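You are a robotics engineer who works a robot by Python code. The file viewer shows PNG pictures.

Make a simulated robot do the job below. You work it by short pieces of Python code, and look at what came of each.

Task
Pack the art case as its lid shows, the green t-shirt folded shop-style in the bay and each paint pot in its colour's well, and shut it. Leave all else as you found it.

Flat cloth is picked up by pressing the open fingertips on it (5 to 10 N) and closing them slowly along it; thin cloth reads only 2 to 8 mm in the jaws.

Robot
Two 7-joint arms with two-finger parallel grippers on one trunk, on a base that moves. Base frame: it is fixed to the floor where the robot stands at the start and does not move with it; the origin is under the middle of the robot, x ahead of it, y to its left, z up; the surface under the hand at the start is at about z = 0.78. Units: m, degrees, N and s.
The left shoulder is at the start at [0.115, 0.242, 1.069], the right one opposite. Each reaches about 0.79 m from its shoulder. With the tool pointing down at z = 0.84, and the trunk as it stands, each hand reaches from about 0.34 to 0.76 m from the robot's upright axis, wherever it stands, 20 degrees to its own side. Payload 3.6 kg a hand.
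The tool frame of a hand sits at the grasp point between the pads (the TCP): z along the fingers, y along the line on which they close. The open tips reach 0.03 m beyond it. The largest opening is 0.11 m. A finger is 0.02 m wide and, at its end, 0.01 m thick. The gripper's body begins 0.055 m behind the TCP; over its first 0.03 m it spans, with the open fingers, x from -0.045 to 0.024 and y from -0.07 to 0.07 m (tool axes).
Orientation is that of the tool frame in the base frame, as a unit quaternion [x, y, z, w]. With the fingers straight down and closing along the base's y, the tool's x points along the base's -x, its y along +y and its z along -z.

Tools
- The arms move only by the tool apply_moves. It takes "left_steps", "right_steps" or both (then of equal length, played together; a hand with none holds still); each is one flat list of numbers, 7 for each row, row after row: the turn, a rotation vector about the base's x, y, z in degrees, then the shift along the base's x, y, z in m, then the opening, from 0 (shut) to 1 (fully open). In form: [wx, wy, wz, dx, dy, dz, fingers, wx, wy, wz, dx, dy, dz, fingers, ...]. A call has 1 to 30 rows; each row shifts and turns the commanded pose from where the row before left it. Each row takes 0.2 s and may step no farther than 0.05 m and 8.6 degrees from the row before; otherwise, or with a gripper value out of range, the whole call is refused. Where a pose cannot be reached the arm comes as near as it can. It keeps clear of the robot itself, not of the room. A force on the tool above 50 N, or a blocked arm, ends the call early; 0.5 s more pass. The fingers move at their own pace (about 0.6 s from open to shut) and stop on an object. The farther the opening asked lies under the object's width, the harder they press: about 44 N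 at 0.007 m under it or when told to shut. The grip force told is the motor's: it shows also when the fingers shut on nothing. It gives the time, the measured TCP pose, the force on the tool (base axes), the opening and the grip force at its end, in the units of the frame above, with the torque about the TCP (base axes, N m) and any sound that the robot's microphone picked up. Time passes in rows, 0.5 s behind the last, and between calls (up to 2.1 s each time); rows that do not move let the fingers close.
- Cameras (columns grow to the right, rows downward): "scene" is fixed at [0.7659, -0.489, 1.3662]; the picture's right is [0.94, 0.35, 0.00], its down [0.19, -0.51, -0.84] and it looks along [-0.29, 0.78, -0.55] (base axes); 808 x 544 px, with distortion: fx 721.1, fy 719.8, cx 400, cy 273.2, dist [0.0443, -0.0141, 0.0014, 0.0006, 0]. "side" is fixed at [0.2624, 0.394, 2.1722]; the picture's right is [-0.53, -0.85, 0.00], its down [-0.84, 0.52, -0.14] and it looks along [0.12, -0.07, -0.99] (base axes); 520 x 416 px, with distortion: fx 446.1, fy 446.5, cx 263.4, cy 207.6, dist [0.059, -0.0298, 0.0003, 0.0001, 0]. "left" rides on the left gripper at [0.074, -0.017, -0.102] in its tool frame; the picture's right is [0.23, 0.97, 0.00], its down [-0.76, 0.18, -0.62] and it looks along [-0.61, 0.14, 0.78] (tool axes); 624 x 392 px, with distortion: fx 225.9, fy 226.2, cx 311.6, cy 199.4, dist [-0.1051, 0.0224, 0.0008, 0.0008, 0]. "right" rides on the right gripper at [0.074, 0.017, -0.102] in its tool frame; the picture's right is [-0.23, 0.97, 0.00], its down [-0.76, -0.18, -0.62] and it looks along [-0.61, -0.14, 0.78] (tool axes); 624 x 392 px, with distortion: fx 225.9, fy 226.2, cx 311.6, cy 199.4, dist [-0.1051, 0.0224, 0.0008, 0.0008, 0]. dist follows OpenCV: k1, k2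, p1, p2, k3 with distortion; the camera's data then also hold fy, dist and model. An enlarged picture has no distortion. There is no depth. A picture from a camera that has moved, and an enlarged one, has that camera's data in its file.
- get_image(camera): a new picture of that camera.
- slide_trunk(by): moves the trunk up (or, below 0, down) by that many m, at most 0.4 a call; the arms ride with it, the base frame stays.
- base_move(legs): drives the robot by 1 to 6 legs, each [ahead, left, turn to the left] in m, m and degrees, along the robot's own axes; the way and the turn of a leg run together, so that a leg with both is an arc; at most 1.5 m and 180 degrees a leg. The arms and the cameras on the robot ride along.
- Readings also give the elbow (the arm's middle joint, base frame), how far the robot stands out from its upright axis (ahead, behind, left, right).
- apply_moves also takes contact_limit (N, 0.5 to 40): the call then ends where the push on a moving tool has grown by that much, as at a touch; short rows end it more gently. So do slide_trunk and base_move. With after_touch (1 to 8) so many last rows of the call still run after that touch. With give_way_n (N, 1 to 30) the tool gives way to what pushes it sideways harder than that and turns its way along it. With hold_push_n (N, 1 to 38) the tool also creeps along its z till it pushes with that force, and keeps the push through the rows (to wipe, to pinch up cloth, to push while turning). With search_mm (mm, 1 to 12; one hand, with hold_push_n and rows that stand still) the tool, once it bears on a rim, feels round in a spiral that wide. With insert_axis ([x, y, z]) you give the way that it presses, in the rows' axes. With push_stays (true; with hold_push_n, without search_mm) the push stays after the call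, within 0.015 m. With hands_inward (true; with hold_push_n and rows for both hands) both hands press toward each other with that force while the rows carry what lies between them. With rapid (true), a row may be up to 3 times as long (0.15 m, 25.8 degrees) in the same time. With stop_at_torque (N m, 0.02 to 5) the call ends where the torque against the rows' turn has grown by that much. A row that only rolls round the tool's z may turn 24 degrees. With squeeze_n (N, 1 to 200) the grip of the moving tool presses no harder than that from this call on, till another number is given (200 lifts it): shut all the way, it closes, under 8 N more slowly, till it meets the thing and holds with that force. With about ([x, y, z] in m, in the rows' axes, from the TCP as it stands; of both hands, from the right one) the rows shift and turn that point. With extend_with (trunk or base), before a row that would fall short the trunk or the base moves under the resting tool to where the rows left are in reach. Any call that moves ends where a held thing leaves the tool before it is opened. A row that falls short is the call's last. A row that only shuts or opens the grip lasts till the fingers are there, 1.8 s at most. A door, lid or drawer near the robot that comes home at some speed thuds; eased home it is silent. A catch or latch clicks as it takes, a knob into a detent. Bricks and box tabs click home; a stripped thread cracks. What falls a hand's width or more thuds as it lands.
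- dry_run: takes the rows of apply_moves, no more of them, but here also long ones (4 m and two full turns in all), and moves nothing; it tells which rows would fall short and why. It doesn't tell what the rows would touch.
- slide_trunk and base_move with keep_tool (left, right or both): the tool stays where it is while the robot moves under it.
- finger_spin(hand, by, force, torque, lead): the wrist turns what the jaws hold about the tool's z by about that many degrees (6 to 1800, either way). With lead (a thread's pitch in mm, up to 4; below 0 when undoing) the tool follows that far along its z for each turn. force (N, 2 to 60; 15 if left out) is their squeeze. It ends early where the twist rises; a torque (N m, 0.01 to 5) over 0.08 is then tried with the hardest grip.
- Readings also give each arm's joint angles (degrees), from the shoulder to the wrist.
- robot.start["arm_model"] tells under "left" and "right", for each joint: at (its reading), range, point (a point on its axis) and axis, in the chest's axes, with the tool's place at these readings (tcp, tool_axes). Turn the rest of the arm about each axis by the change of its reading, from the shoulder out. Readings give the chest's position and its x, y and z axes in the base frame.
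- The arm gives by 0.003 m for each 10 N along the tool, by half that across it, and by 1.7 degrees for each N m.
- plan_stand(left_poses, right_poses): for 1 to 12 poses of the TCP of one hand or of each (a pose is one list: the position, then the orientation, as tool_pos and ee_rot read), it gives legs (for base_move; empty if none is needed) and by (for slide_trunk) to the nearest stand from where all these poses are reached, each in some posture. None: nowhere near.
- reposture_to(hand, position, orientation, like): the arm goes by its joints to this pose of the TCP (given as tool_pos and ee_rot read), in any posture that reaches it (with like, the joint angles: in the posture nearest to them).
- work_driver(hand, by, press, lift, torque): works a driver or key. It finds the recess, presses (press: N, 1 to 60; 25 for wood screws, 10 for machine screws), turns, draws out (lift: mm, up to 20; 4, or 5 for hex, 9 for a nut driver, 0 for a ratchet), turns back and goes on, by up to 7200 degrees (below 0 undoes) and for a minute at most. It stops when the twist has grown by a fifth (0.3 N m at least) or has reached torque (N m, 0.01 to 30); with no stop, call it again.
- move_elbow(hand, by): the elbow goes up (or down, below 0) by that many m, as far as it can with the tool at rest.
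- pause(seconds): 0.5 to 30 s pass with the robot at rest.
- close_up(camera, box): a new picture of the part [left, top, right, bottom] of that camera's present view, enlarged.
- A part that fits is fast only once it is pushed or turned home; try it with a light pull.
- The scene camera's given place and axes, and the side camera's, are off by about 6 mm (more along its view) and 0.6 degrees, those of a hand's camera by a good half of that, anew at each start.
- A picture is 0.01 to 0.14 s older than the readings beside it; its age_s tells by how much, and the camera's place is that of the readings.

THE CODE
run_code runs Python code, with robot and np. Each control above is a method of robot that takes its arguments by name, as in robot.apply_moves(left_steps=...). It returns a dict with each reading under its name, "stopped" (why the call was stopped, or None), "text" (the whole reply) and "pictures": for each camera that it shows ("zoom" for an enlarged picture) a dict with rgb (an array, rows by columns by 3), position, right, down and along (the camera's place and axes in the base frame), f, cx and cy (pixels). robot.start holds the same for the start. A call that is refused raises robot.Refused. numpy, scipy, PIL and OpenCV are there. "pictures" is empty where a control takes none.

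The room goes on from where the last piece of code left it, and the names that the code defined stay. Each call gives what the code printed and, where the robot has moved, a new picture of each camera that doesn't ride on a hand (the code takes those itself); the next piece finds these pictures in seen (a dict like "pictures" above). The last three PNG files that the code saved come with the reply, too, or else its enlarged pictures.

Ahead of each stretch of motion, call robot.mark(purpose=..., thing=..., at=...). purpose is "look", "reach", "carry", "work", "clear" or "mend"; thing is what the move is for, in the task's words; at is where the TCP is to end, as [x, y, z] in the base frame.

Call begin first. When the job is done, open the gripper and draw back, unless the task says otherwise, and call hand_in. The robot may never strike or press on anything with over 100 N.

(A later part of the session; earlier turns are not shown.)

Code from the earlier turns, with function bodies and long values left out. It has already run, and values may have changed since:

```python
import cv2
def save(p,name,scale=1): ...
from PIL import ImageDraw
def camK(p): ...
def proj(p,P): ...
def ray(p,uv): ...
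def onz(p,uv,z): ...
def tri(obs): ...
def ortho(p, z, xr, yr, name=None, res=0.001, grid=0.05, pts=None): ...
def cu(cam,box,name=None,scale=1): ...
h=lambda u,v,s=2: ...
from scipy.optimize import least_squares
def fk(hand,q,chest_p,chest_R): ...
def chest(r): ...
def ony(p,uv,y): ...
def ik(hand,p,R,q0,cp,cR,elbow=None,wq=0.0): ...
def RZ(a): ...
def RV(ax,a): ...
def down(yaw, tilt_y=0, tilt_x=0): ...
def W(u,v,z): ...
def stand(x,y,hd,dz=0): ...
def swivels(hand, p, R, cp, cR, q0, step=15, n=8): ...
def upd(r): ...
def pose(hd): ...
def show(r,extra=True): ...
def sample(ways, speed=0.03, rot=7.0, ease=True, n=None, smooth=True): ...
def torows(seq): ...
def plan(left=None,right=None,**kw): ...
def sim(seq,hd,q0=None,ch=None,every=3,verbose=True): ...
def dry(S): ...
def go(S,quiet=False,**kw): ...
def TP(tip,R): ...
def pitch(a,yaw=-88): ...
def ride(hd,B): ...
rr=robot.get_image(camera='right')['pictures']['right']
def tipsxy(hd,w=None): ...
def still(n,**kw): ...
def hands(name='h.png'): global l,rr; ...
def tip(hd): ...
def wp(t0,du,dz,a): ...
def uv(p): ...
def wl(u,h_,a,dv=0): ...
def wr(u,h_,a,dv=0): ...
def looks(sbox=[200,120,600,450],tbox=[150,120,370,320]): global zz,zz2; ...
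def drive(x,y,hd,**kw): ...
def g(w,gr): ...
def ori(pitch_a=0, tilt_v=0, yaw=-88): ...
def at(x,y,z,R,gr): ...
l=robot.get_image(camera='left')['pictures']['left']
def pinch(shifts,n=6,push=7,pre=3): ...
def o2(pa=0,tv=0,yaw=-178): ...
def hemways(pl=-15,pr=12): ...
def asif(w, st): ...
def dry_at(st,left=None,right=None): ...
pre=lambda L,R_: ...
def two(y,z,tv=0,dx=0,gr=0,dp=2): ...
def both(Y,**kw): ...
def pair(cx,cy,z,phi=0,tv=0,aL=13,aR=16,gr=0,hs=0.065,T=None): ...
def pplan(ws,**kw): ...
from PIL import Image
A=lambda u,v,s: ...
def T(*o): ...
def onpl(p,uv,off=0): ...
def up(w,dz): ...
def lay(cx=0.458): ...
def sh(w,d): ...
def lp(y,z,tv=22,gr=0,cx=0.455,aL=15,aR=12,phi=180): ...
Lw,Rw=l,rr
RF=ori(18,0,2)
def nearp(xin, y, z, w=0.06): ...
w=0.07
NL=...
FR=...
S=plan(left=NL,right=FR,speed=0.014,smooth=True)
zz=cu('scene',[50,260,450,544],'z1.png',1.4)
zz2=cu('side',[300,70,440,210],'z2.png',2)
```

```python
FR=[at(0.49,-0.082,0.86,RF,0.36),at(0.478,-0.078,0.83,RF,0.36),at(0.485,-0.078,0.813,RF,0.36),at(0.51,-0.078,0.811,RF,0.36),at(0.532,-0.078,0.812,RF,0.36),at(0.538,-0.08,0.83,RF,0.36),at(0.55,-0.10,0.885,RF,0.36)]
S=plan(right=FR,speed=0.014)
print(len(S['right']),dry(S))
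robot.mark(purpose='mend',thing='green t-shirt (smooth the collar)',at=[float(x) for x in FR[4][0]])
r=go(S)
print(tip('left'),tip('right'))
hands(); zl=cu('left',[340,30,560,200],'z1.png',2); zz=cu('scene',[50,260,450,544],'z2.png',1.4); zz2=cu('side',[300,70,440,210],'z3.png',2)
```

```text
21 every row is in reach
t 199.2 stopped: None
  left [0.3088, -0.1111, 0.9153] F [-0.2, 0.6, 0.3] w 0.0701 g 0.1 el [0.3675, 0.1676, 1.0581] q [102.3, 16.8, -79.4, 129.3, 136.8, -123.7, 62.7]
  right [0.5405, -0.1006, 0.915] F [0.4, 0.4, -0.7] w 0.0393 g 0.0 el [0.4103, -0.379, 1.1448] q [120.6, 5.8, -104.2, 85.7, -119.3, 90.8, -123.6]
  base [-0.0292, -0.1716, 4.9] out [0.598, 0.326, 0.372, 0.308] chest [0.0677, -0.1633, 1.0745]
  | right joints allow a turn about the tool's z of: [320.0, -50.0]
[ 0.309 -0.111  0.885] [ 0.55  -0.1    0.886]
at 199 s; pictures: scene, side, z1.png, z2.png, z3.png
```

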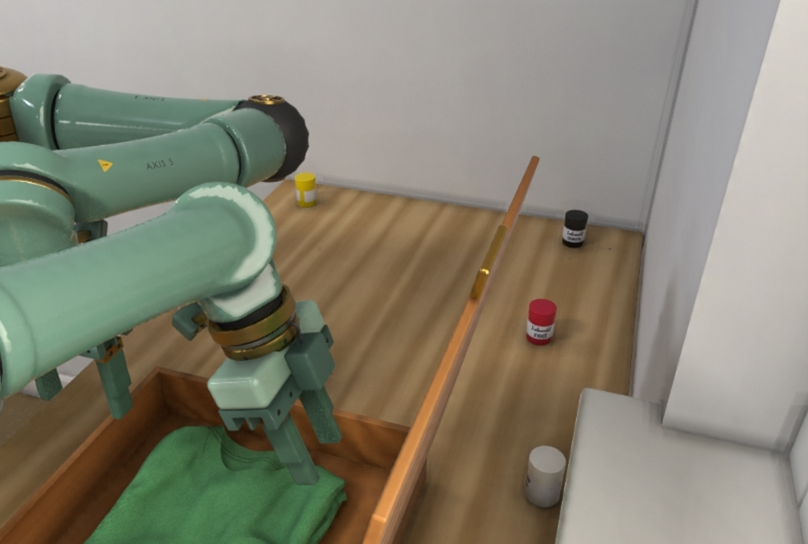

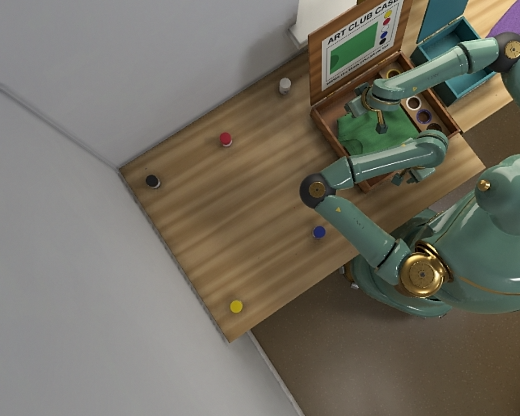

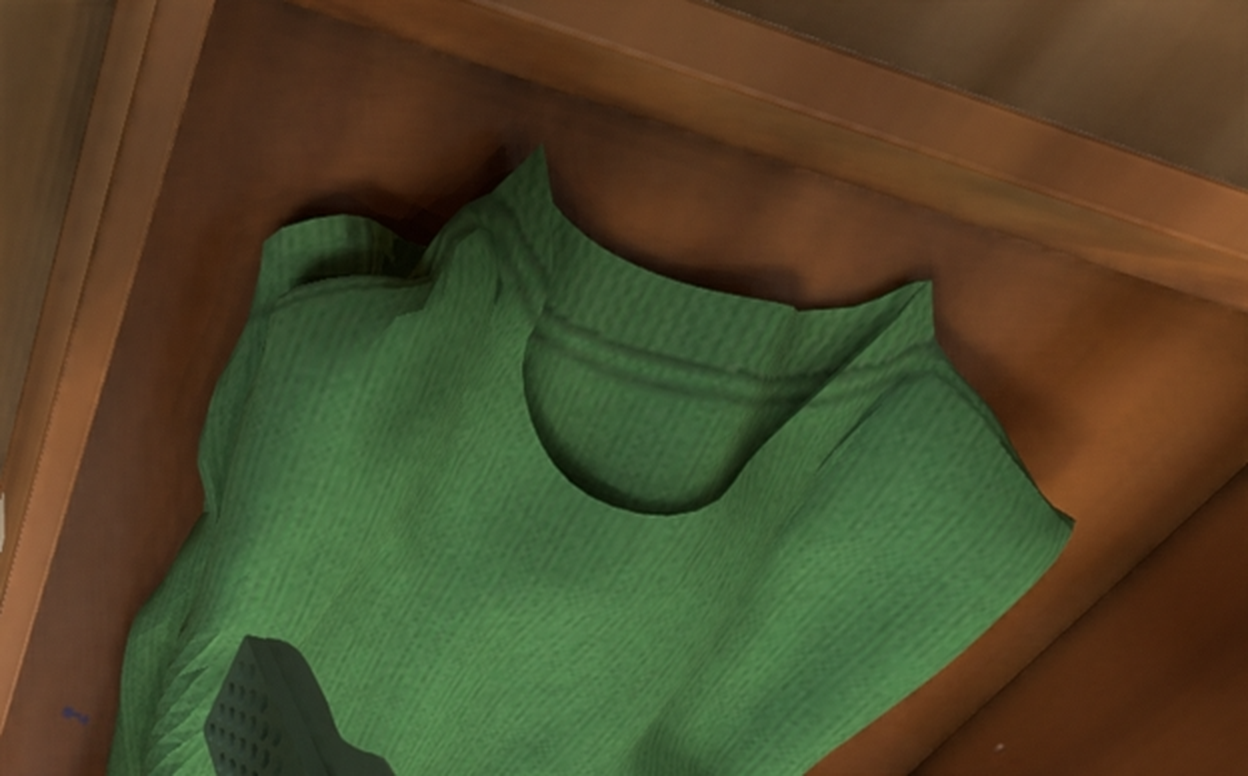

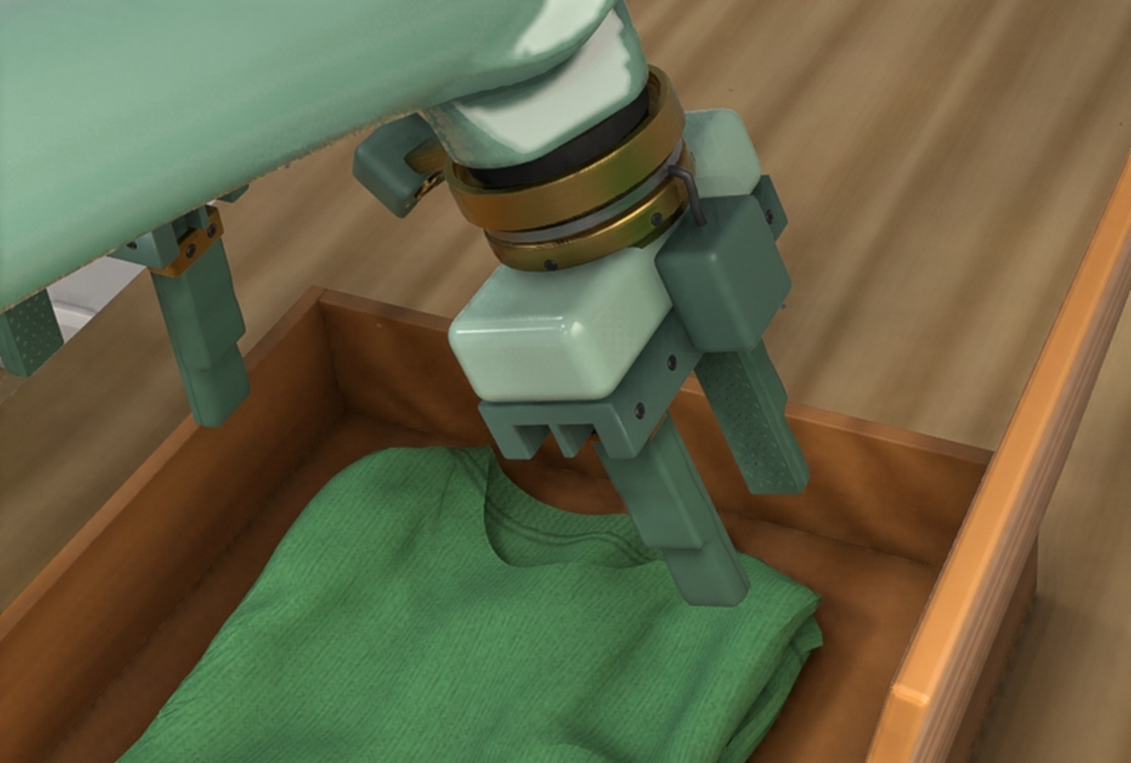

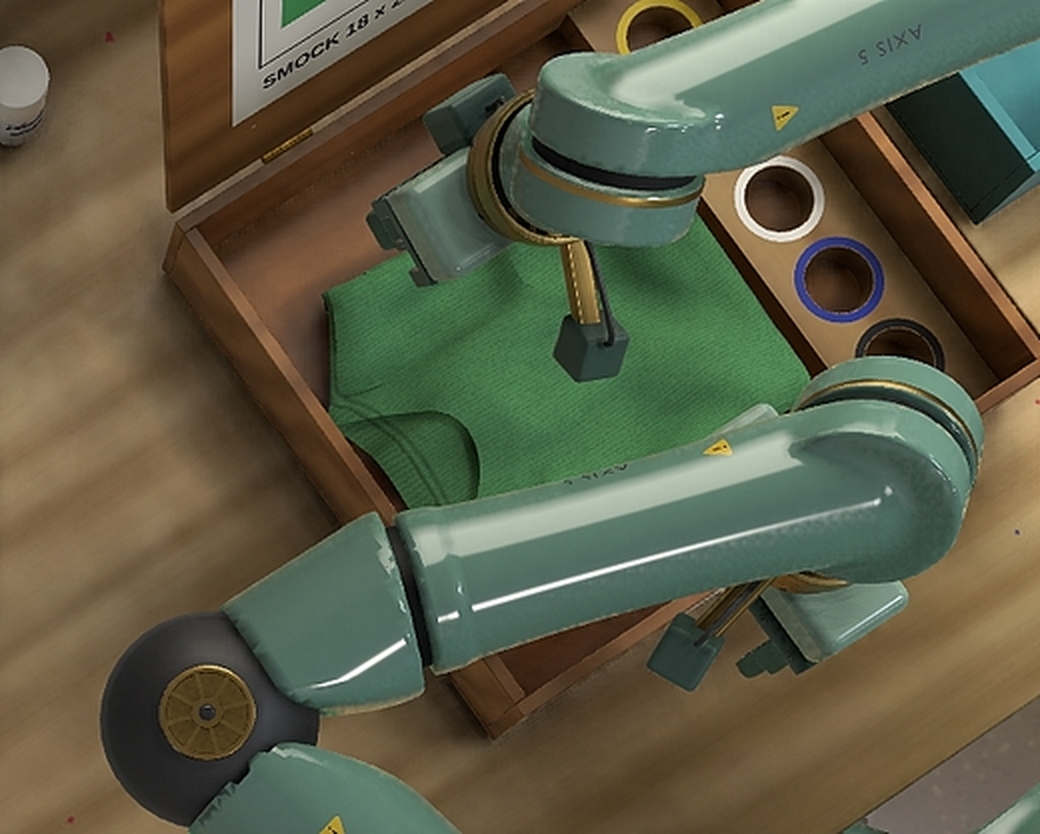

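```python
PICS=[Lw,Rw,l,rr]
o=ortho(rr,0.808,(0.44,0.63),(-0.32,0.02),'o1.png',res=0.0004,grid=0.02)
o=ortho(zz,0.80,(0.30,0.63),(-0.2,0.02),'o2.png',res=0.0004,grid=0.02)
o=ortho(l,0.80,(0.30,0.63),(-0.29,0.02),'o3.png',res=0.0004,grid=0.02)
```

```text
at 199 s; pictures: o1.png, o2.png, o3.png
```

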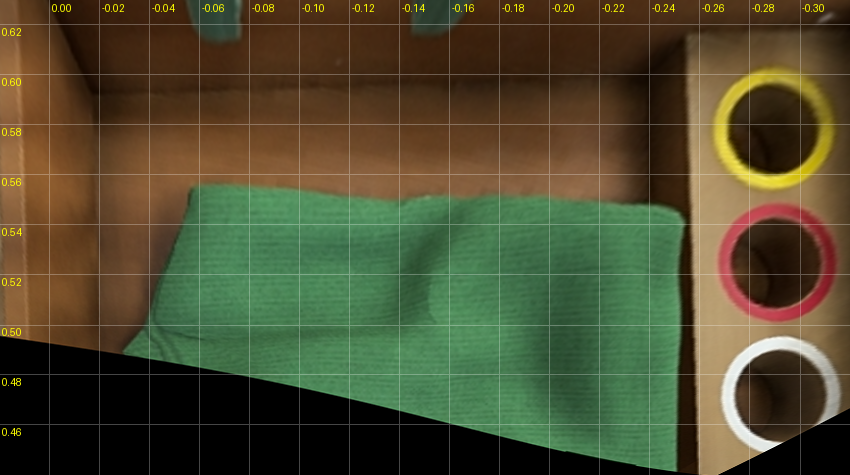

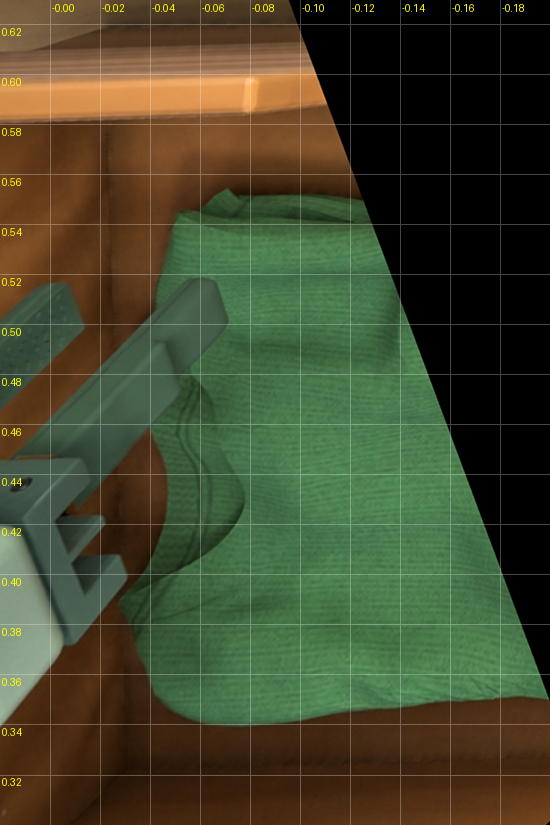

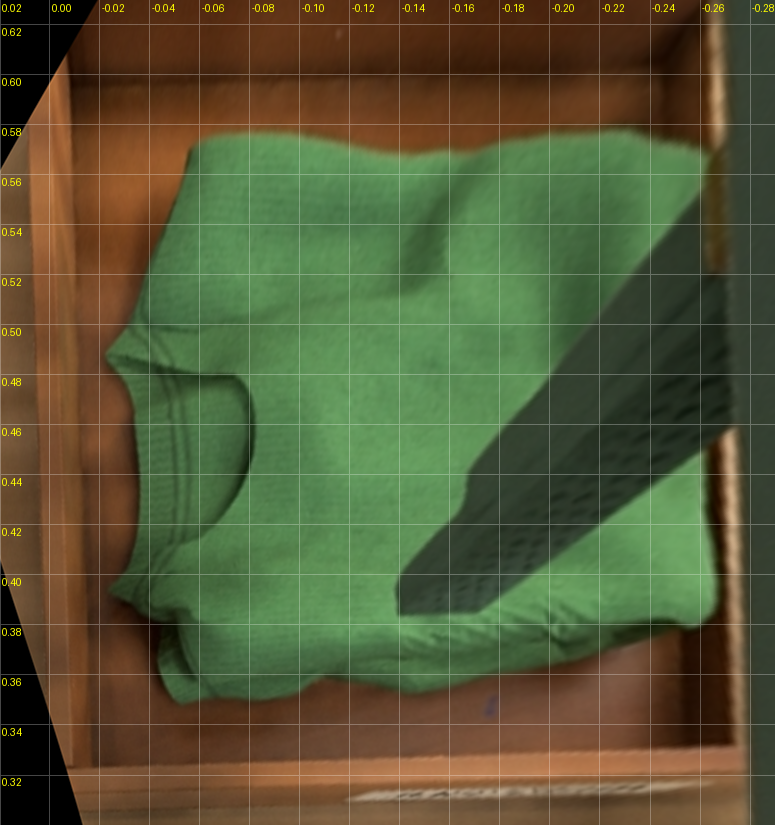

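```python
FR=[at(0.569,-0.095,0.83,RF,0.36),at(0.568,-0.093,0.794,RF,0.36),at(0.5455,-0.093,0.794,RF,0.36),at(0.5455,-0.093,0.794,RF,0.36),at(0.556,-0.093,0.80,RF,0.36),at(0.555,-0.10,0.885,RF,0.36)]
S=plan(right=FR,speed=0.015)
print(len(S['right']))
robot.mark(purpose='work',thing='green t-shirt (square the far corner)',at=[float(x) for x in FR[2][0]])
r=go(S)
print(tip('left'),tip('right'))
hands(); PICS+=[l,rr]; zl=cu('left',[340,30,560,200],'z1.png',2); zz=cu('scene',[50,260,450,544],'z2.png',1.4); zz2=cu('side',[300,70,440,210],None,2)
o=ortho(rr,0.808,(0.44,0.63),(-0.32,0.02),'o1.png',res=0.0004,grid=0.02)
```

```text
18
t 203.1 stopped: None
  left [0.3087, -0.111, 0.9153] F [0.3, 0.8, -0.6] w 0.0701 g 0.0 el [0.3644, 0.1664, 1.0553] q [101.5, 16.9, -79.7, 129.2, 136.3, -123.8, 62.4]
  right [0.545, -0.0982, 0.9132] F [0.7, -0.4, 0.6] w 0.0393 g 0.1 el [0.4113, -0.3792, 1.1391] q [119.3, 5.2, -104.1, 83.9, -119.7, 90.7, -124.7]
  base [-0.0292, -0.1716, 4.9] out [0.603, 0.326, 0.372, 0.306] chest [0.0669, -0.1626, 1.0759]
  | right joints allow a turn about the tool's z of: [320.0, -50.0]
[ 0.309 -0.111  0.885] [ 0.554 -0.098  0.885]
at 203 s; pictures: scene, side, z1.png, z2.png, o1.png
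```

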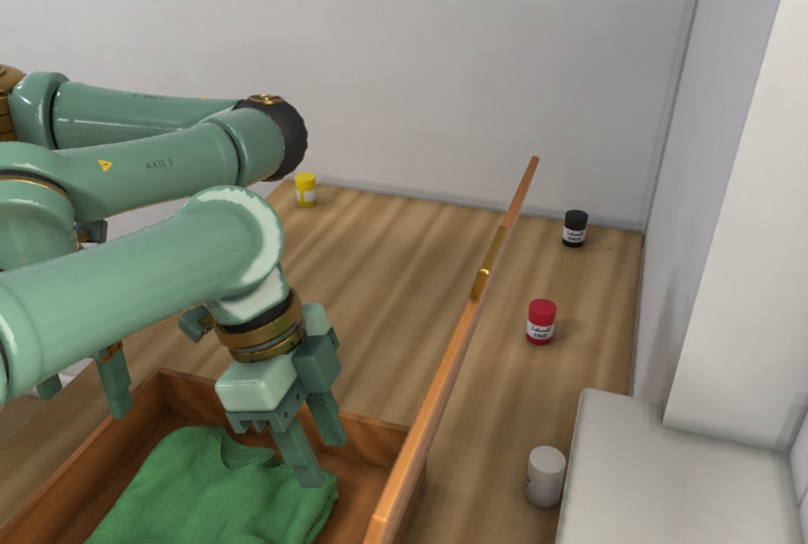

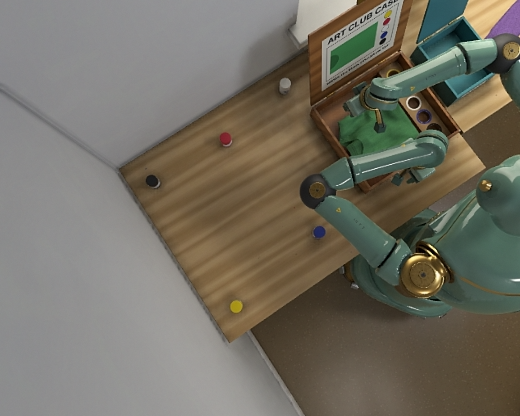

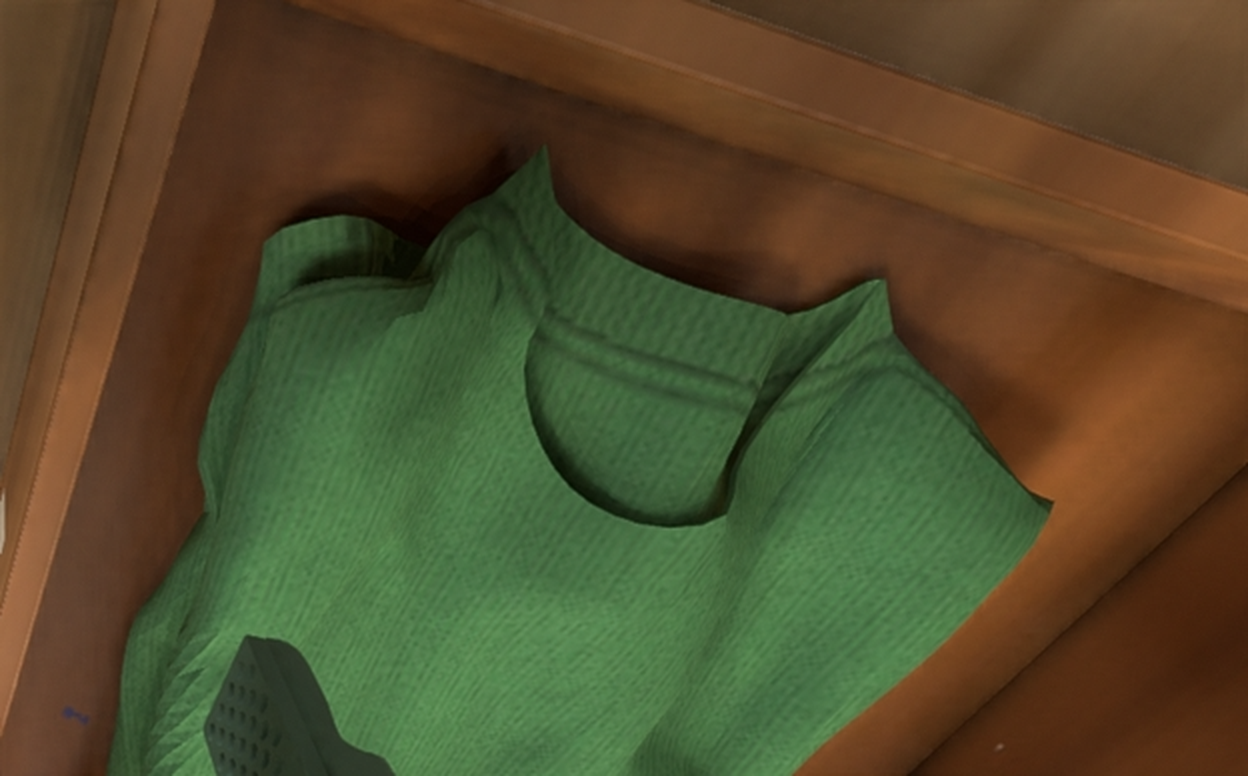

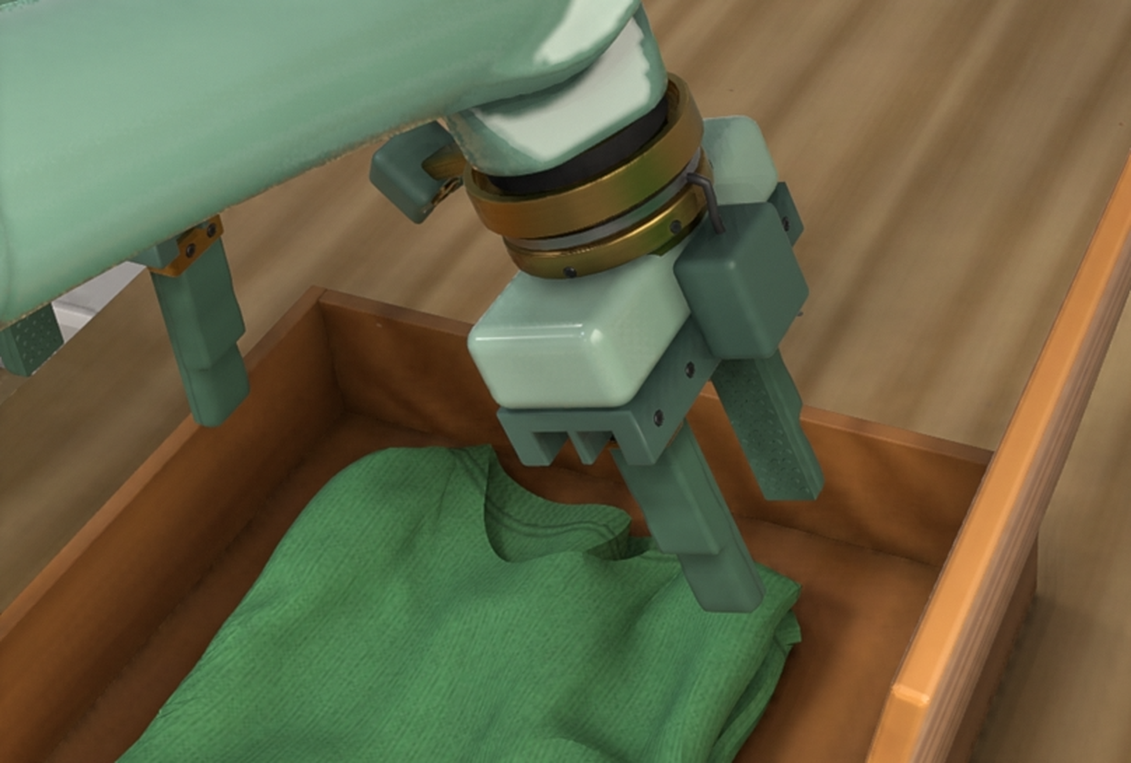

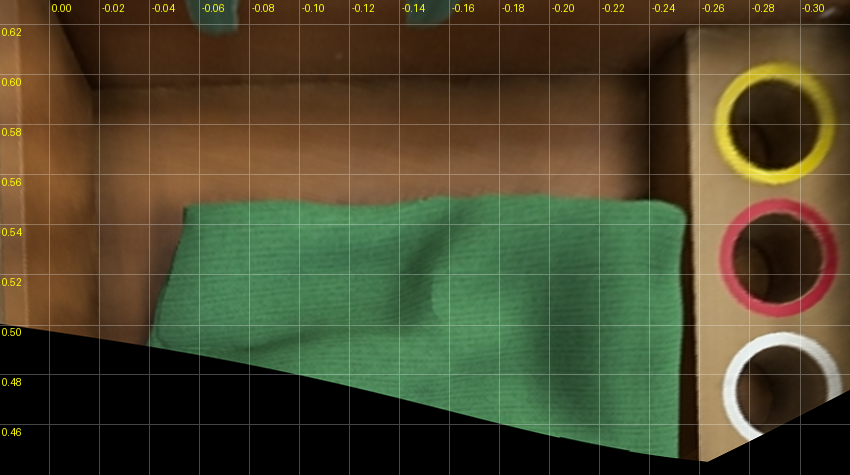

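```python
def RL_(psi,lam):
    p,a=np.radians(psi),np.radians(lam)
    z=np.array([np.sin(a)*np.cos(p),np.sin(a)*np.sin(p),-np.cos(a)]); x=np.array([np.cos(a)*np.cos(p),np.cos(a)*np.sin(p),np.sin(a)])
    return np.c_[x,np.cross(z,x),z]
POT={'red':(0.675,0.278),'black':(0.677,0.540),'blue':(0.275,0.187),'white':(0.729,0.025),'yellow':(0.218,0.516)}
WELL={'yellow':(0.575,-0.289),'red':(0.521,-0.291),'white':(0.468,-0.292),'blue':(0.414,-0.294),'black':(0.360,-0.295)}
def gp(xy,ztop,psi,lam,gr=0):
    d=np.array([np.cos(np.radians(psi)),np.sin(np.radians(psi)),0])
    return at(*(np.array([xy[0],xy[1],ztop-0.014])+0.002*d),RL_(psi,lam),gr)
q0=np.array([100,10,-90,70,140,-140,-90.])
for st in [(-0.035,-0.05,-12),(-0.035,-0.03,-15),(-0.035,-0.07,-8),(-0.04,-0.02,-20)]:
    ch=stand(*st); sh_=fk('left',q0,*ch)[2][1]
    print('STAND',st,'shoulder',sh_)
    for nm,D,z in(('pot',POT,0.824),('well',WELL,0.833)):
        for c,xy in D.items():
            psi=np.degrees(np.arctan2(xy[1]-sh_[1],xy[0]-sh_[0]))
            if nm=='pot' and c=='white': psi=-52
            w_=gp(xy,z,psi,30)
            q,e,pts=ik('left',w_[0],w_[1],q0,*ch,wq=0.002)
            print('  ',nm,c,'psi %.0f'%psi,np.round(q),'err %.3f'%e,'reach %.3f'%np.linalg.norm(pts[5]-sh_),'el',pts[3])
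```

```text
STAND (-0.035, -0.05, -12) shoulder [0.128 0.162 1.069]
   pot red psi 12 [  89.   68.  -81.   93.   81.  -78. -103.] err 0.000 reach 0.456 el [0.323 0.405 1.032]
   pot black psi 35 [  94.   72.  -87.   53.   93.  -65. -128.] err 0.000 reach 0.562 el [0.309 0.417 1.045]
   pot blue psi 10 [ 134.   56. -146.  143.   98.  -86.  -46.] err 0.110 reach 0.247 el [0.352 0.37  1.138]
   pot white psi -52 [  77.   30.  -47.   65.   90.  -89. -171.] err 0.004 reach 0.536 el [0.408 0.245 0.955]
   pot yellow psi 76 [  82.  146. -104.  139.   65.  -68.  -61.] err 0.000 reach 0.266 el [-0.052  0.403  1.157]
   well yellow psi -45 [  94.   -1.  -84.   68.   82.  -79. -119.] err 0.000 reach 0.530 el [0.421 0.067 1.011]
   well red psi -49 [  91.    1.  -82.   81.   79.  -86. -112.] err 0.000 reach 0.495 el [0.421 0.078 0.993]
   well white psi -53 [  87.    2.  -81.   91.   78.  -92. -107.] err 0.000 reach 0.463 el [0.417 0.082 0.976]
   well blue psi -58 [  85.    1.  -81.   99.   78.  -97. -102.] err 0.000 reach 0.434 el [0.411 0.078 0.962]
   well black psi -63 [  82.   -1.  -82.  106.   78. -102.  -99.] err 0.000 reach 0.409 el [0.403 0.069 0.949]
STAND (-0.035, -0.03, -15) shoulder [0.139 0.173 1.069]
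   pot red psi 11 [  89.   72.  -82.   97.   81.  -77. -100.] err 0.000 reach 0.443 el [0.332 0.419 1.038]
   pot black psi 34 [  93.   78.  -88.   61.   92.  -65. -123.] err 0.000 reach 0.547 el [0.305 0.438 1.05 ]
   pot blue psi 6 [  90.   -4. -146.  143.  138. -163.   87.] err 0.110 reach 0.247 el [0.413 0.062 0.964]
   pot white psi -52 [  82.   37.  -59.   68.   96.  -80. -171.] err 0.000 reach 0.531 el [0.423 0.27  0.977]
   pot yellow psi 77 [  64.  146. -104.  142.   54.  -55.  -47.] err 0.000 reach 0.253 el [0.01  0.413 1.224]
   well yellow psi -47 [  94.    1.  -84.   68.   82.  -79. -119.] err 0.000 reach 0.531 el [0.43  0.07  1.011]
   well red psi -51 [  91.    3.  -82.   80.   79.  -86. -112.] err 0.000 reach 0.497 el [0.429 0.081 0.994]
   well white psi -55 [  88.    3.  -81.   90.   78.  -91. -107.] err 0.000 reach 0.465 el [0.425 0.083 0.978]
   well blue psi -60 [  85.    2.  -81.   98.   78.  -97. -103.] err 0.000 reach 0.438 el [0.419 0.079 0.964]
   well black psi -65 [  83.   -0.  -81.  104.   78. -101.  -99.] err 0.000 reach 0.414 el [0.411 0.069 0.952]
STAND (-0.035, -0.07, -8) shoulder [0.113 0.153 1.069]
   pot red psi 13 [  89.   62.  -79.   88.   81.  -78. -106.] err 0.000 reach 0.473 el [0.314 0.389 1.025]
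   pot black psi 34 [  96.   63.  -89.   43.   96.  -64. -135.] err 0.000 reach 0.580 el [0.315 0.391 1.041]
   pot blue psi 12 [ 140.   81. -146.  143.   96.  -87.  -72.] err 0.102 reach 0.247 el [0.221 0.447 1.085]
   pot white psi -52 [  80.   27.  -51.   63.   90.  -87. -171.] err 0.009 reach 0.543 el [0.397 0.234 0.963]
   pot yellow psi 74 [ 111.  146. -107.  136.   75.  -92.  -74.] err 0.000 reach 0.278 el [-0.098  0.382  1.035]
   well yellow psi -44 [  95.   -4.  -85.   66.   82.  -78. -120.] err 0.000 reach 0.535 el [0.407 0.061 1.013]
   well red psi -47 [  91.   -1.  -83.   80.   79.  -85. -113.] err 0.000 reach 0.498 el [0.407 0.075 0.994]
   well white psi -51 [  87.   -1.  -81.   90.   78.  -92. -107.] err 0.000 reach 0.465 el [0.404 0.08  0.976]
   well blue psi -56 [  84.   -1.  -81.   99.   78.  -98. -102.] err 0.000 reach 0.435 el [0.398 0.078 0.961]
   well black psi -61 [  82.   -3.  -82.  106.   78. -103.  -99.] err 0.000 reach 0.408 el [0.39  0.07  0.948]
STAND (-0.04, -0.02, -20) shoulder [0.151 0.167 1.069]
   pot red psi 12 [ 91.  79. -86.  99.  81. -76. -98.] err 0.000 reach 0.433 el [0.336 0.42  1.049]
   pot black psi 35 [  94.   85.  -92.   64.   92.  -63. -121.] err 0.000 reach 0.541 el [0.308 0.439 1.057]
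   pot blue psi 9 [  87.   -5. -146.  143.  144. -163.   98.] err 0.108 reach 0.247 el [0.406 0.028 0.95 ]
   pot white psi -52 [  83.   46.  -65.   72.   99.  -76. -169.] err 0.000 reach 0.519 el [0.431 0.284 0.991]
   pot yellow psi 79 [  48.  146. -107.  141.   38.  -43.  -28.] err 0.000 reach 0.256 el [0.088 0.401 1.268]
   well yellow psi -47 [  93.    8.  -82.   73.   81.  -81. -117.] err 0.000 reach 0.518 el [0.444 0.074 1.006]
   well red psi -51 [  90.    9.  -80.   84.   79.  -87. -110.] err 0.000 reach 0.484 el [0.442 0.082 0.99 ]
   well white psi -55 [  87.    9.  -79.   94.   78.  -93. -105.] err 0.000 reach 0.454 el [0.438 0.083 0.975]
   well blue psi -60 [  84.    7.  -79.  101.   78.  -98. -101.] err 0.000 reach 0.427 el [0.431 0.076 0.962]
   well black psi -66 [  82.    5.  -80.  107.   78. -102.  -98.] err 0.000 reach 0.404 el [0.423 0.066 0.95 ]
at 203 s; pictures: none, as the robot has not moved
```

```python
def RU(psi,lam): return RL_(psi,lam)@np.diag([-1,-1,1.])
def gu(xy,ztop,psi,lam=30,gr=0,back=0,up=0):
    d=np.array([np.cos(np.radians(psi)),np.sin(np.radians(psi)),0]); R=RU(psi,lam)
    return at(*(np.array([xy[0],xy[1],ztop-0.014+up])+0.002*d-back*R[:,2]),R,gr)
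SP=(-0.035,-0.055,-11)
OPEN=0.06/0.11
park=(np.array([0.33,-0.44,0.99]),down(-14),0.36)
pk=asif(park,SP); print('park now',pk[0])
NL=[at(0.30,0.05,0.90,RU(-88,14),OPEN),gu(POT['blue'],0.824,-88,gr=OPEN,back=0.045)]
FR=[(np.array([0.46,-0.30,0.99]),ori(8,0,2),0.36),pk]
S=plan(left=NL,right=FR,speed=0.04)
print(len(S['left']),dry(S))
a=sim(S['left'],'left',every=4); b=sim(S['right'],'right',every=4)
# later paths from the pot stand
ch=stand(*SP); q=np.array([85,1,-81,99,78,-97,78.])
for c,psi,pw in(('yellow',100,-45),('red',12,-49),('white',-52,-53),('black',35,-63)):
    for nm,w_ in(('pot',gu(POT[c],0.824,psi)),('well',gu(WELL[c],0.833,pw))):
        qq,e,pts=ik('left',w_[0],w_[1],q,*ch,wq=0.002)
        print(c,nm,np.round(qq),'err %.3f'%e,'reach %.3f'%np.linalg.norm(pts[5]-pts[1]),'el',pts[3])
```

```text
park now [ 0.427 -0.442  0.99 ]
14 left hand would fall short: row 7 (row 7: joint 4 at its end (1 is at the shoulder); short by 0.02 m and 2.0 degrees; another posture of the arm reaches the last pose; with extend_with the robot looks for a place from which the rows are in reach)
   l 0 [ 0.309 -0.103  0.917] [ 101.   19.  -79.  130.  136. -124.   62.] err 0.000 el [0.362 0.179 1.055] wr [ 0.309 -0.101  1.107]
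   l 4 [ 0.305 -0.009  0.928] [  92.   44.  -65.  142.  138. -122.   47.] err 0.000 el [0.288 0.296 1.027] wr [0.303 0.021 1.116]
   l 5 [0.303 0.02  0.929] [  89.   52.  -61.  143.  139. -119.   37.] err 0.003 el [0.253 0.326 1.026] wr [0.306 0.056 1.116]
   l 6 [0.3   0.049 0.929] [  88.   61.  -60.  143.  138. -113.   25.] err 0.004 el [0.211 0.354 1.034] wr [0.307 0.094 1.115]
   l 7 [0.298 0.08  0.927] [  86.   72.  -59.  143.  137. -106.   11.] err 0.003 el [0.158 0.378 1.046] wr [0.302 0.135 1.11 ]
   l 8 [0.293 0.113 0.92 ] [ 82.  83. -59. 143. 135. -97.  -5.] err 0.000 el [0.1   0.391 1.061] wr [0.291 0.177 1.099]
   l 12 [0.274 0.222 0.875] [ 79. 105. -75. 128. 142. -82. -54.] err 0.000 el [-0.005  0.384  1.1  ] wr [0.27  0.317 1.04 ]
   r 0 [ 0.539 -0.11   0.92 ] [ 120.    8. -104.   87. -119.   92. -125.] err 0.000 el [ 0.41  -0.388  1.146] wr [ 0.482 -0.112  1.101]
   r 4 [ 0.484 -0.229  0.977] [ 130.   30. -101.  110. -112.   99. -129.] err 0.000 el [ 0.378 -0.511  1.183] wr [ 0.446 -0.231  1.164]
   r 8 [ 0.446 -0.353  0.99 ] [ 136.   53. -105.  122. -107.  106. -144.] err 0.000 el [ 0.31  -0.617  1.173] wr [ 0.429 -0.353  1.179]
   r 12 [ 0.427 -0.442  0.99 ] [ 143.   68. -112.  122. -110.  115. -163.] err 0.000 el [ 0.25  -0.669  1.15 ] wr [ 0.427 -0.442  1.18 ]
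yellow pot [ 81. 135. -98. 135.  81. -88. 149.] err 0.000 reach 0.282 el [-0.012  0.431  1.147]
yellow well [ 88.  -2. -75.  68.  77. -85.  59.] err 0.000 reach 0.531 el [0.41  0.062 0.985]
red pot [ 82.  66. -71.  92.  80. -81.  76.] err 0.000 reach 0.460 el [0.319 0.4   1.016]
red well [ 87.   0. -77.  80.  77. -90.  66.] err 0.000 reach 0.496 el [0.411 0.075 0.975]
white pot [ 82.  31. -55.  62.  95. -83.   5.] err 0.000 reach 0.544 el [0.409 0.247 0.971]
white well [ 86.   1. -79.  91.  77. -94.  72.] err 0.000 reach 0.463 el [0.411 0.081 0.968]
black pot [ 82.  69. -67.  51.  87. -70.  51.] err 0.000 reach 0.567 el [0.308 0.41  1.025]
black well [ 85.  -1. -84. 106.  79. -99.  81.] err 0.000 reach 0.409 el [0.405 0.071 0.961]
at 203 s; pictures: scene, side
```

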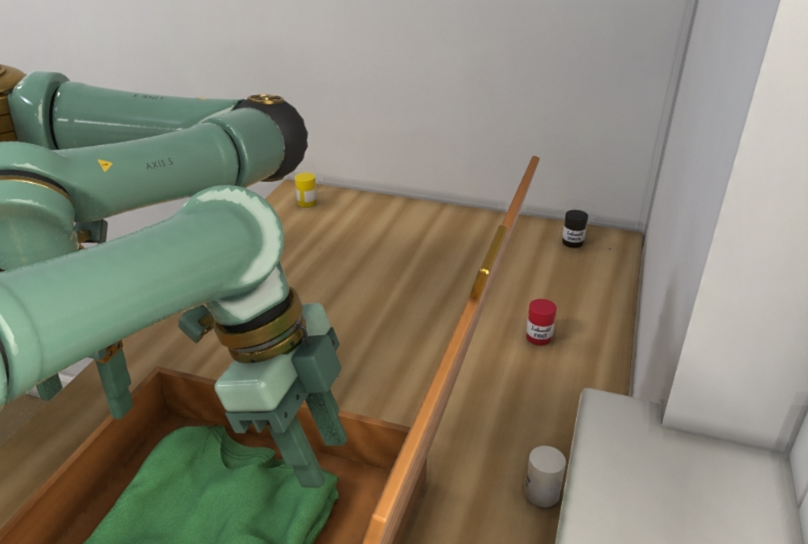

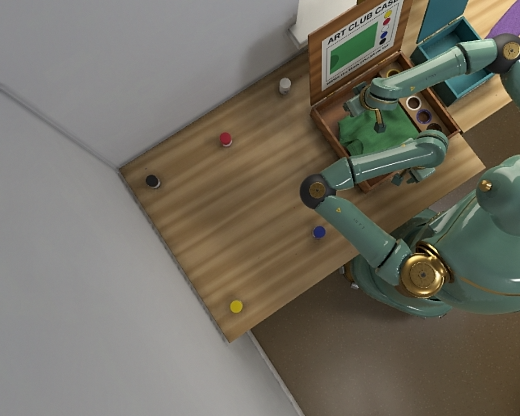

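```python
park=(np.array([0.33,-0.44,0.99]),down(-24),0.36); pk=asif(park,SP)
NL=[at(0.345,0.05,0.895,RU(-88,14),OPEN),at(0.305,0.17,0.882,RU(-88,25),OPEN),gu(POT['blue'],0.824,-88,gr=OPEN,back=0.04)]
FR=[(np.array([0.475,-0.26,0.98]),ori(9,0,-2),0.36),(np.array([0.44,-0.39,0.99]),ori(2,0,-6),0.36),pk]
S=plan(left=NL,right=FR,speed=0.04)
t=dry(S); print(len(S['left']),t)
if t.startswith('every'):
    robot.mark(purpose='reach',thing='blue paint pot',at=[float(x) for x in gu(POT['blue'],0.824,-88)[0]])
    r=go(S)
    hands(); PICS+=[l,rr]; zl=cu('left',[220,80,420,240],'z1.png',1.6); zz2=cu('side',[310,60,460,210],'z2.png',2)
```

```text
13 every row is in reach
t 206.6 stopped: None
  left [0.2748, 0.2176, 0.872] F [0.8, -0.2, 0.3] w 0.0597 g 0.1 el [0.0058, 0.3799, 1.1403] q [50.9, 108.2, -52.5, 128.7, 143.8, -71.3, -62.0]
  right [0.4276, -0.4441, 0.9892] F [-0.8, -0.3, -0.2] w 0.0393 g 0.0 el [0.2484, -0.6699, 1.1476] q [142.4, 68.0, -110.5, 122.1, -110.1, 116.4, -153.5]
  base [-0.0292, -0.1716, 4.9] out [0.486, 0.326, 0.614, 0.591] chest [0.0679, -0.1633, 1.0742]
  | left joints allow a turn about the tool's z of: [120.0, -260.0]
  | right joints allow a turn about the tool's z of: [330.0, -20.0]
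at 207 s; pictures: scene, side, h.png, z1.png, z2.png
```

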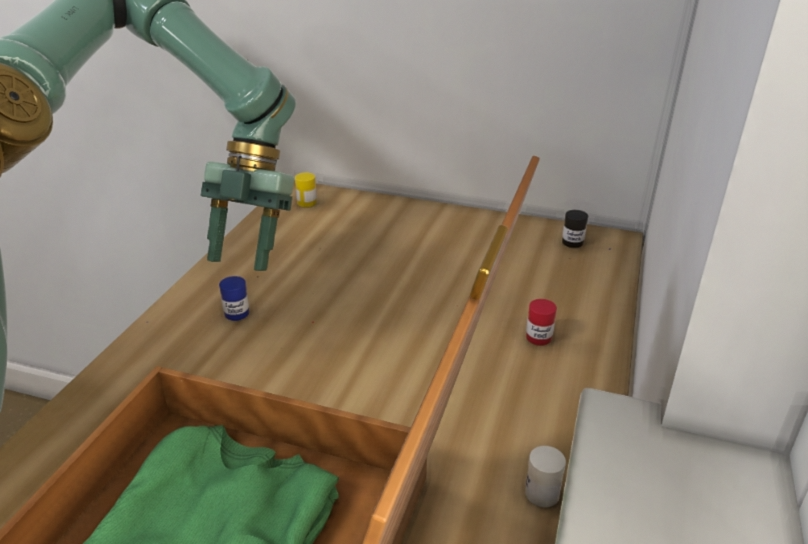

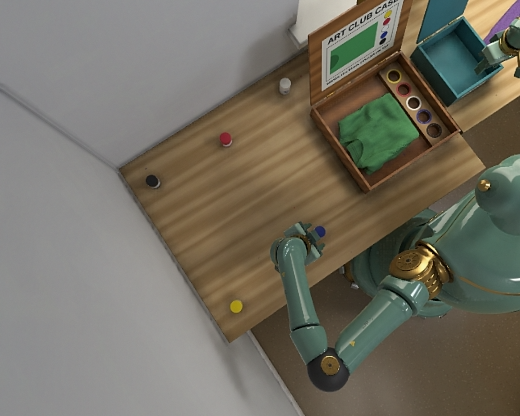

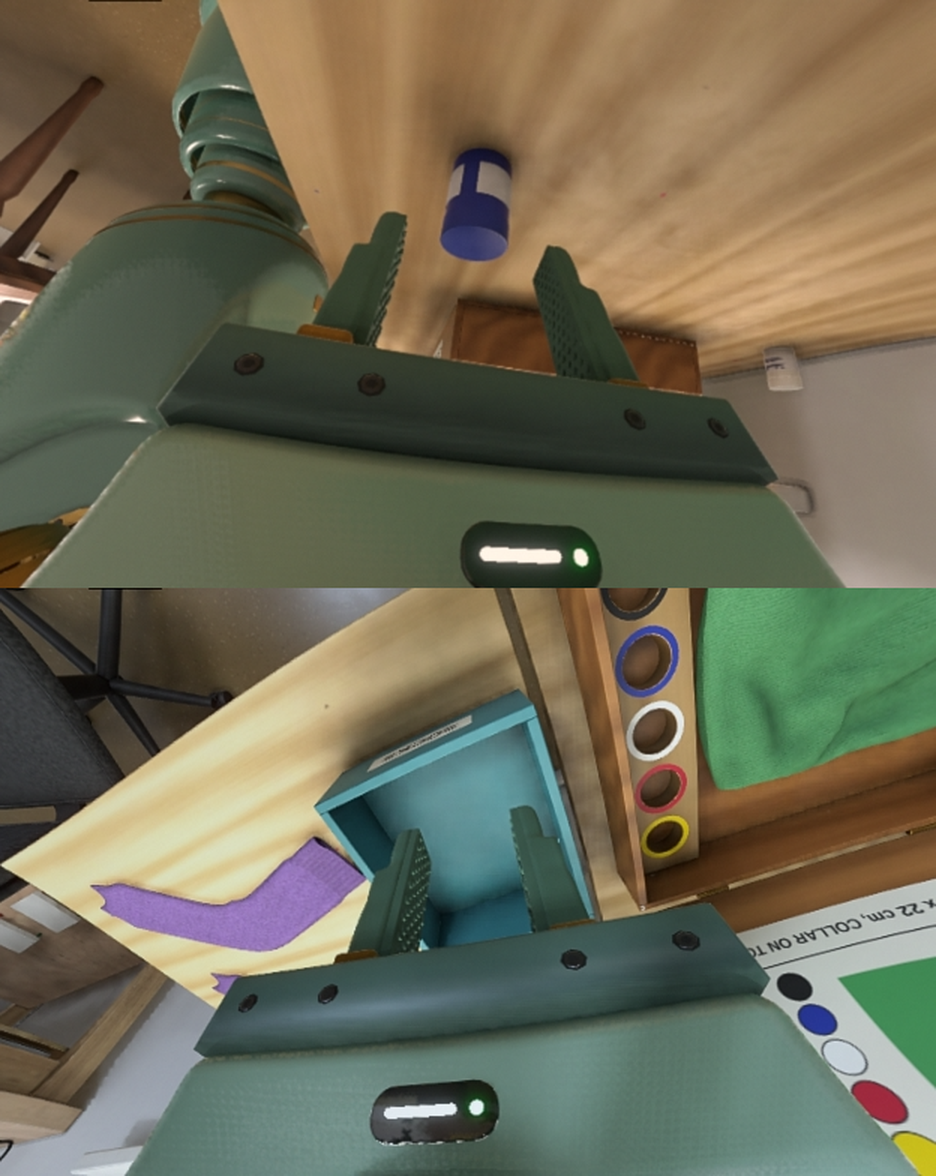

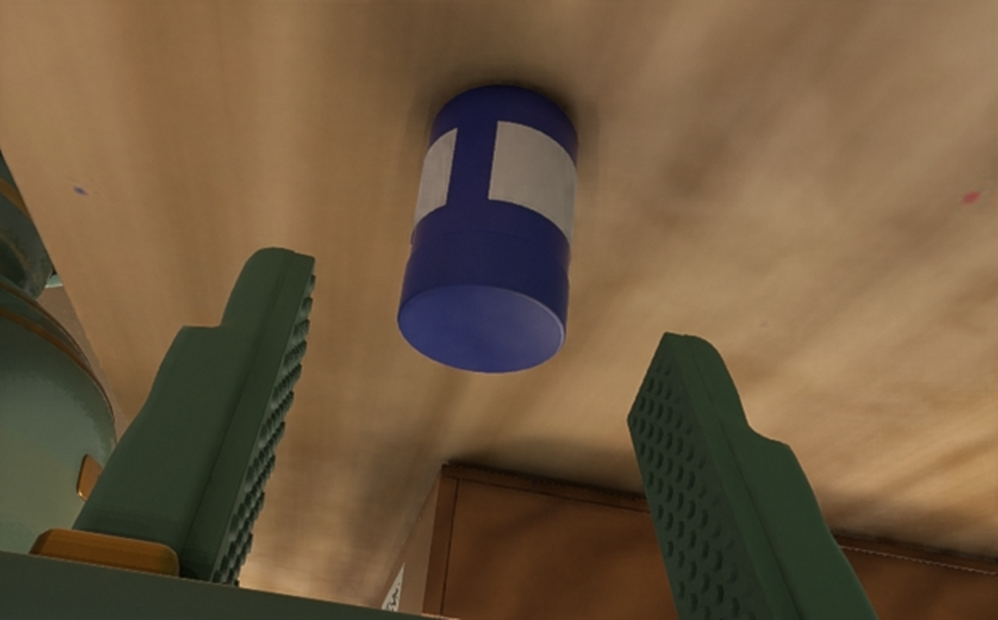

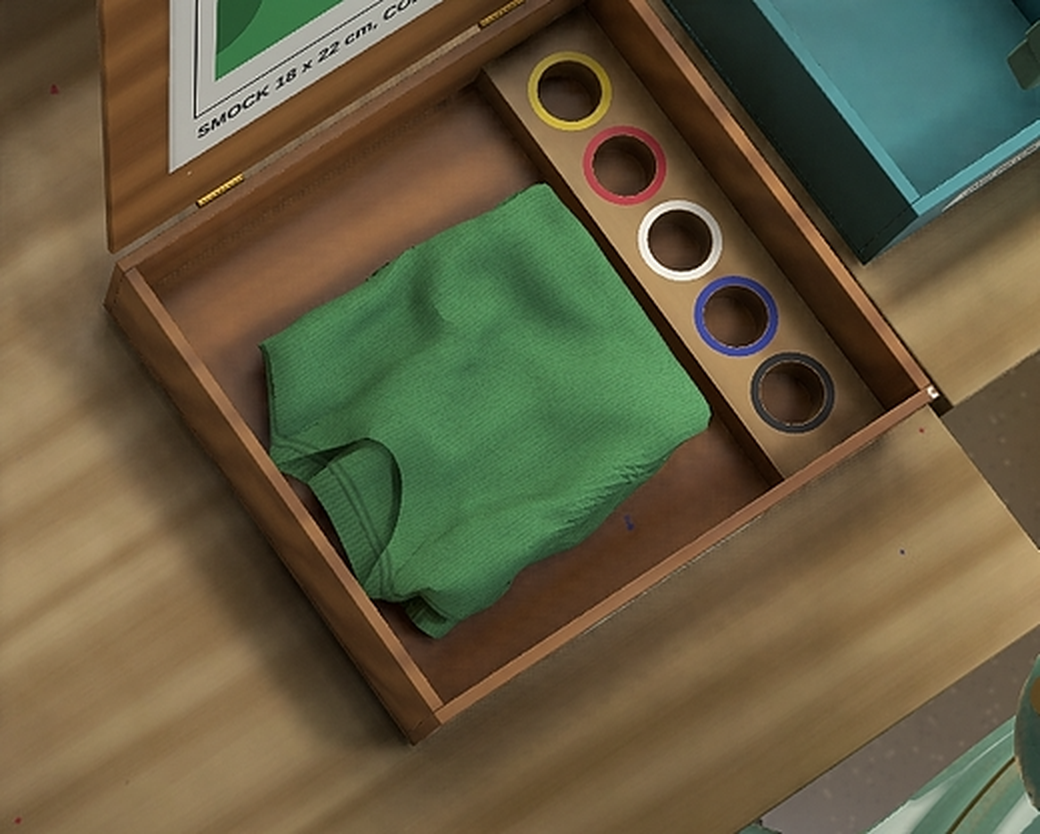

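```python
o=ortho(zz2,0.805,(0.29,0.63),(-0.35,0.02),'o1.png',res=0.0004,grid=0.02)
m=((o[...,1].astype(int)-o[...,0]>12)&(o[...,1].astype(int)-o[...,2]>8)).astype(np.uint8)
n,lab,st_,_=cv2.connectedComponentsWithStats(m); k=1+np.argmax(st_[1:,4]); pts_=np.argwhere(lab==k)[:,::-1].astype(np.float32)
rc=cv2.minAreaRect(pts_); print('rect',np.array(rc[1])*0.0004,rc[2],'fill',st_[k,4]/(rc[1][0]*rc[1][1]))
def circ(p,uv,z,r=None):
    P=onz(p,uv,z)[:,:2]
    if r is None:
        s=least_squares(lambda a:np.linalg.norm(P-a[:2],axis=1)-a[2],np.r_[P.mean(0),0.017]); return np.round(s.x,4),round(float(np.abs(s.fun).max()),4)
    c0=P.mean(0); d=c0-np.array(p['position'])[:2]
    s=least_squares(lambda a:np.linalg.norm(P-a,axis=1)-r,c0+d/np.linalg.norm(d)*0.008); return np.round(s.x,4),round(float(np.abs(s.fun).max()),4)
top=np.array([(398,318),(420,294),(475,285),(530,298),(564,335),(545,362),(495,373),(440,363),(408,340)])/1.6
bot=np.array([(433,122),(450,99),(480,86),(515,85),(550,98),(574,130)])/1.6
for z in(0.822,0.825,0.828,0.831): print(z,circ(zl,top,z))
print('bottom',circ(zl,bot,0.7795),circ(zl,bot,0.7795,0.0172))
print('finger px pred',proj(zl,tipsxy('left'))*1.6)
```

```text
rect [0.196 0.227] 88.66777801513672 fill 0.8980486208124583
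0.822 (array([0.284, 0.169, 0.019]), 0.0004)
0.825 (array([0.284, 0.173, 0.018]), 0.0003)
0.828 (array([0.283, 0.178, 0.018]), 0.0003)
0.831 (array([0.282, 0.183, 0.017]), 0.0003)
bottom (array([0.281, 0.184, 0.017]), 0.0002) (array([0.281, 0.183]), 0.0003)
finger px pred [[293.559 357.062]
 [238.689 346.258]
 [601.5   417.701]
 [650.016 427.254]
 [305.69  257.918]
 [246.231 245.201]
 [637.675 328.922]
 [689.716 340.052]]
at 207 s; pictures: o1.png
```

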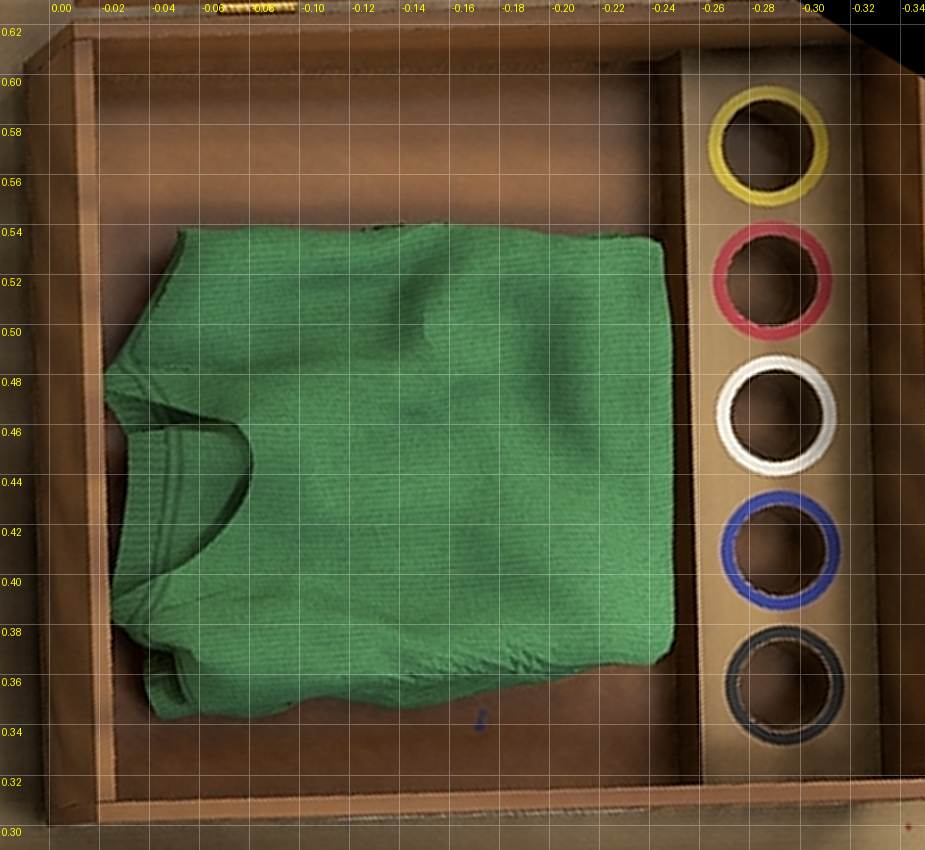

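```python
np.set_printoptions(precision=4,suppress=True)
zs=cu('scene',[170,255,305,345],'z1.png',1.4)
def drawcyl(p,xy,z0,z1,r,name,scale,extra=None):
    I=Image.fromarray(p['rgb']).resize((int(p['rgb'].shape[1]*scale),int(p['rgb'].shape[0]*scale)),Image.LANCZOS); D=ImageDraw.Draw(I)
    a=np.linspace(0,2*np.pi,60)
    for z in(z0,z1):
        uv=(proj(p,np.c_[xy[0]+r*np.cos(a),xy[1]+r*np.sin(a),np.full(60,z)])+0.5)*scale-0.5
        for u,v in uv: D.ellipse([u-1,v-1,u+1,v+1],fill=(255,255,0))
    I.save(name)
drawcyl(zs,(0.278,0.184),0.7795,0.831,0.0172,'z1.png',1.4)
drawcyl(zl,(0.281,0.184),0.7795,0.831,0.0172,'z2.png',1.6)
```

```text
at 207 s; pictures: z1.png, z2.png
```

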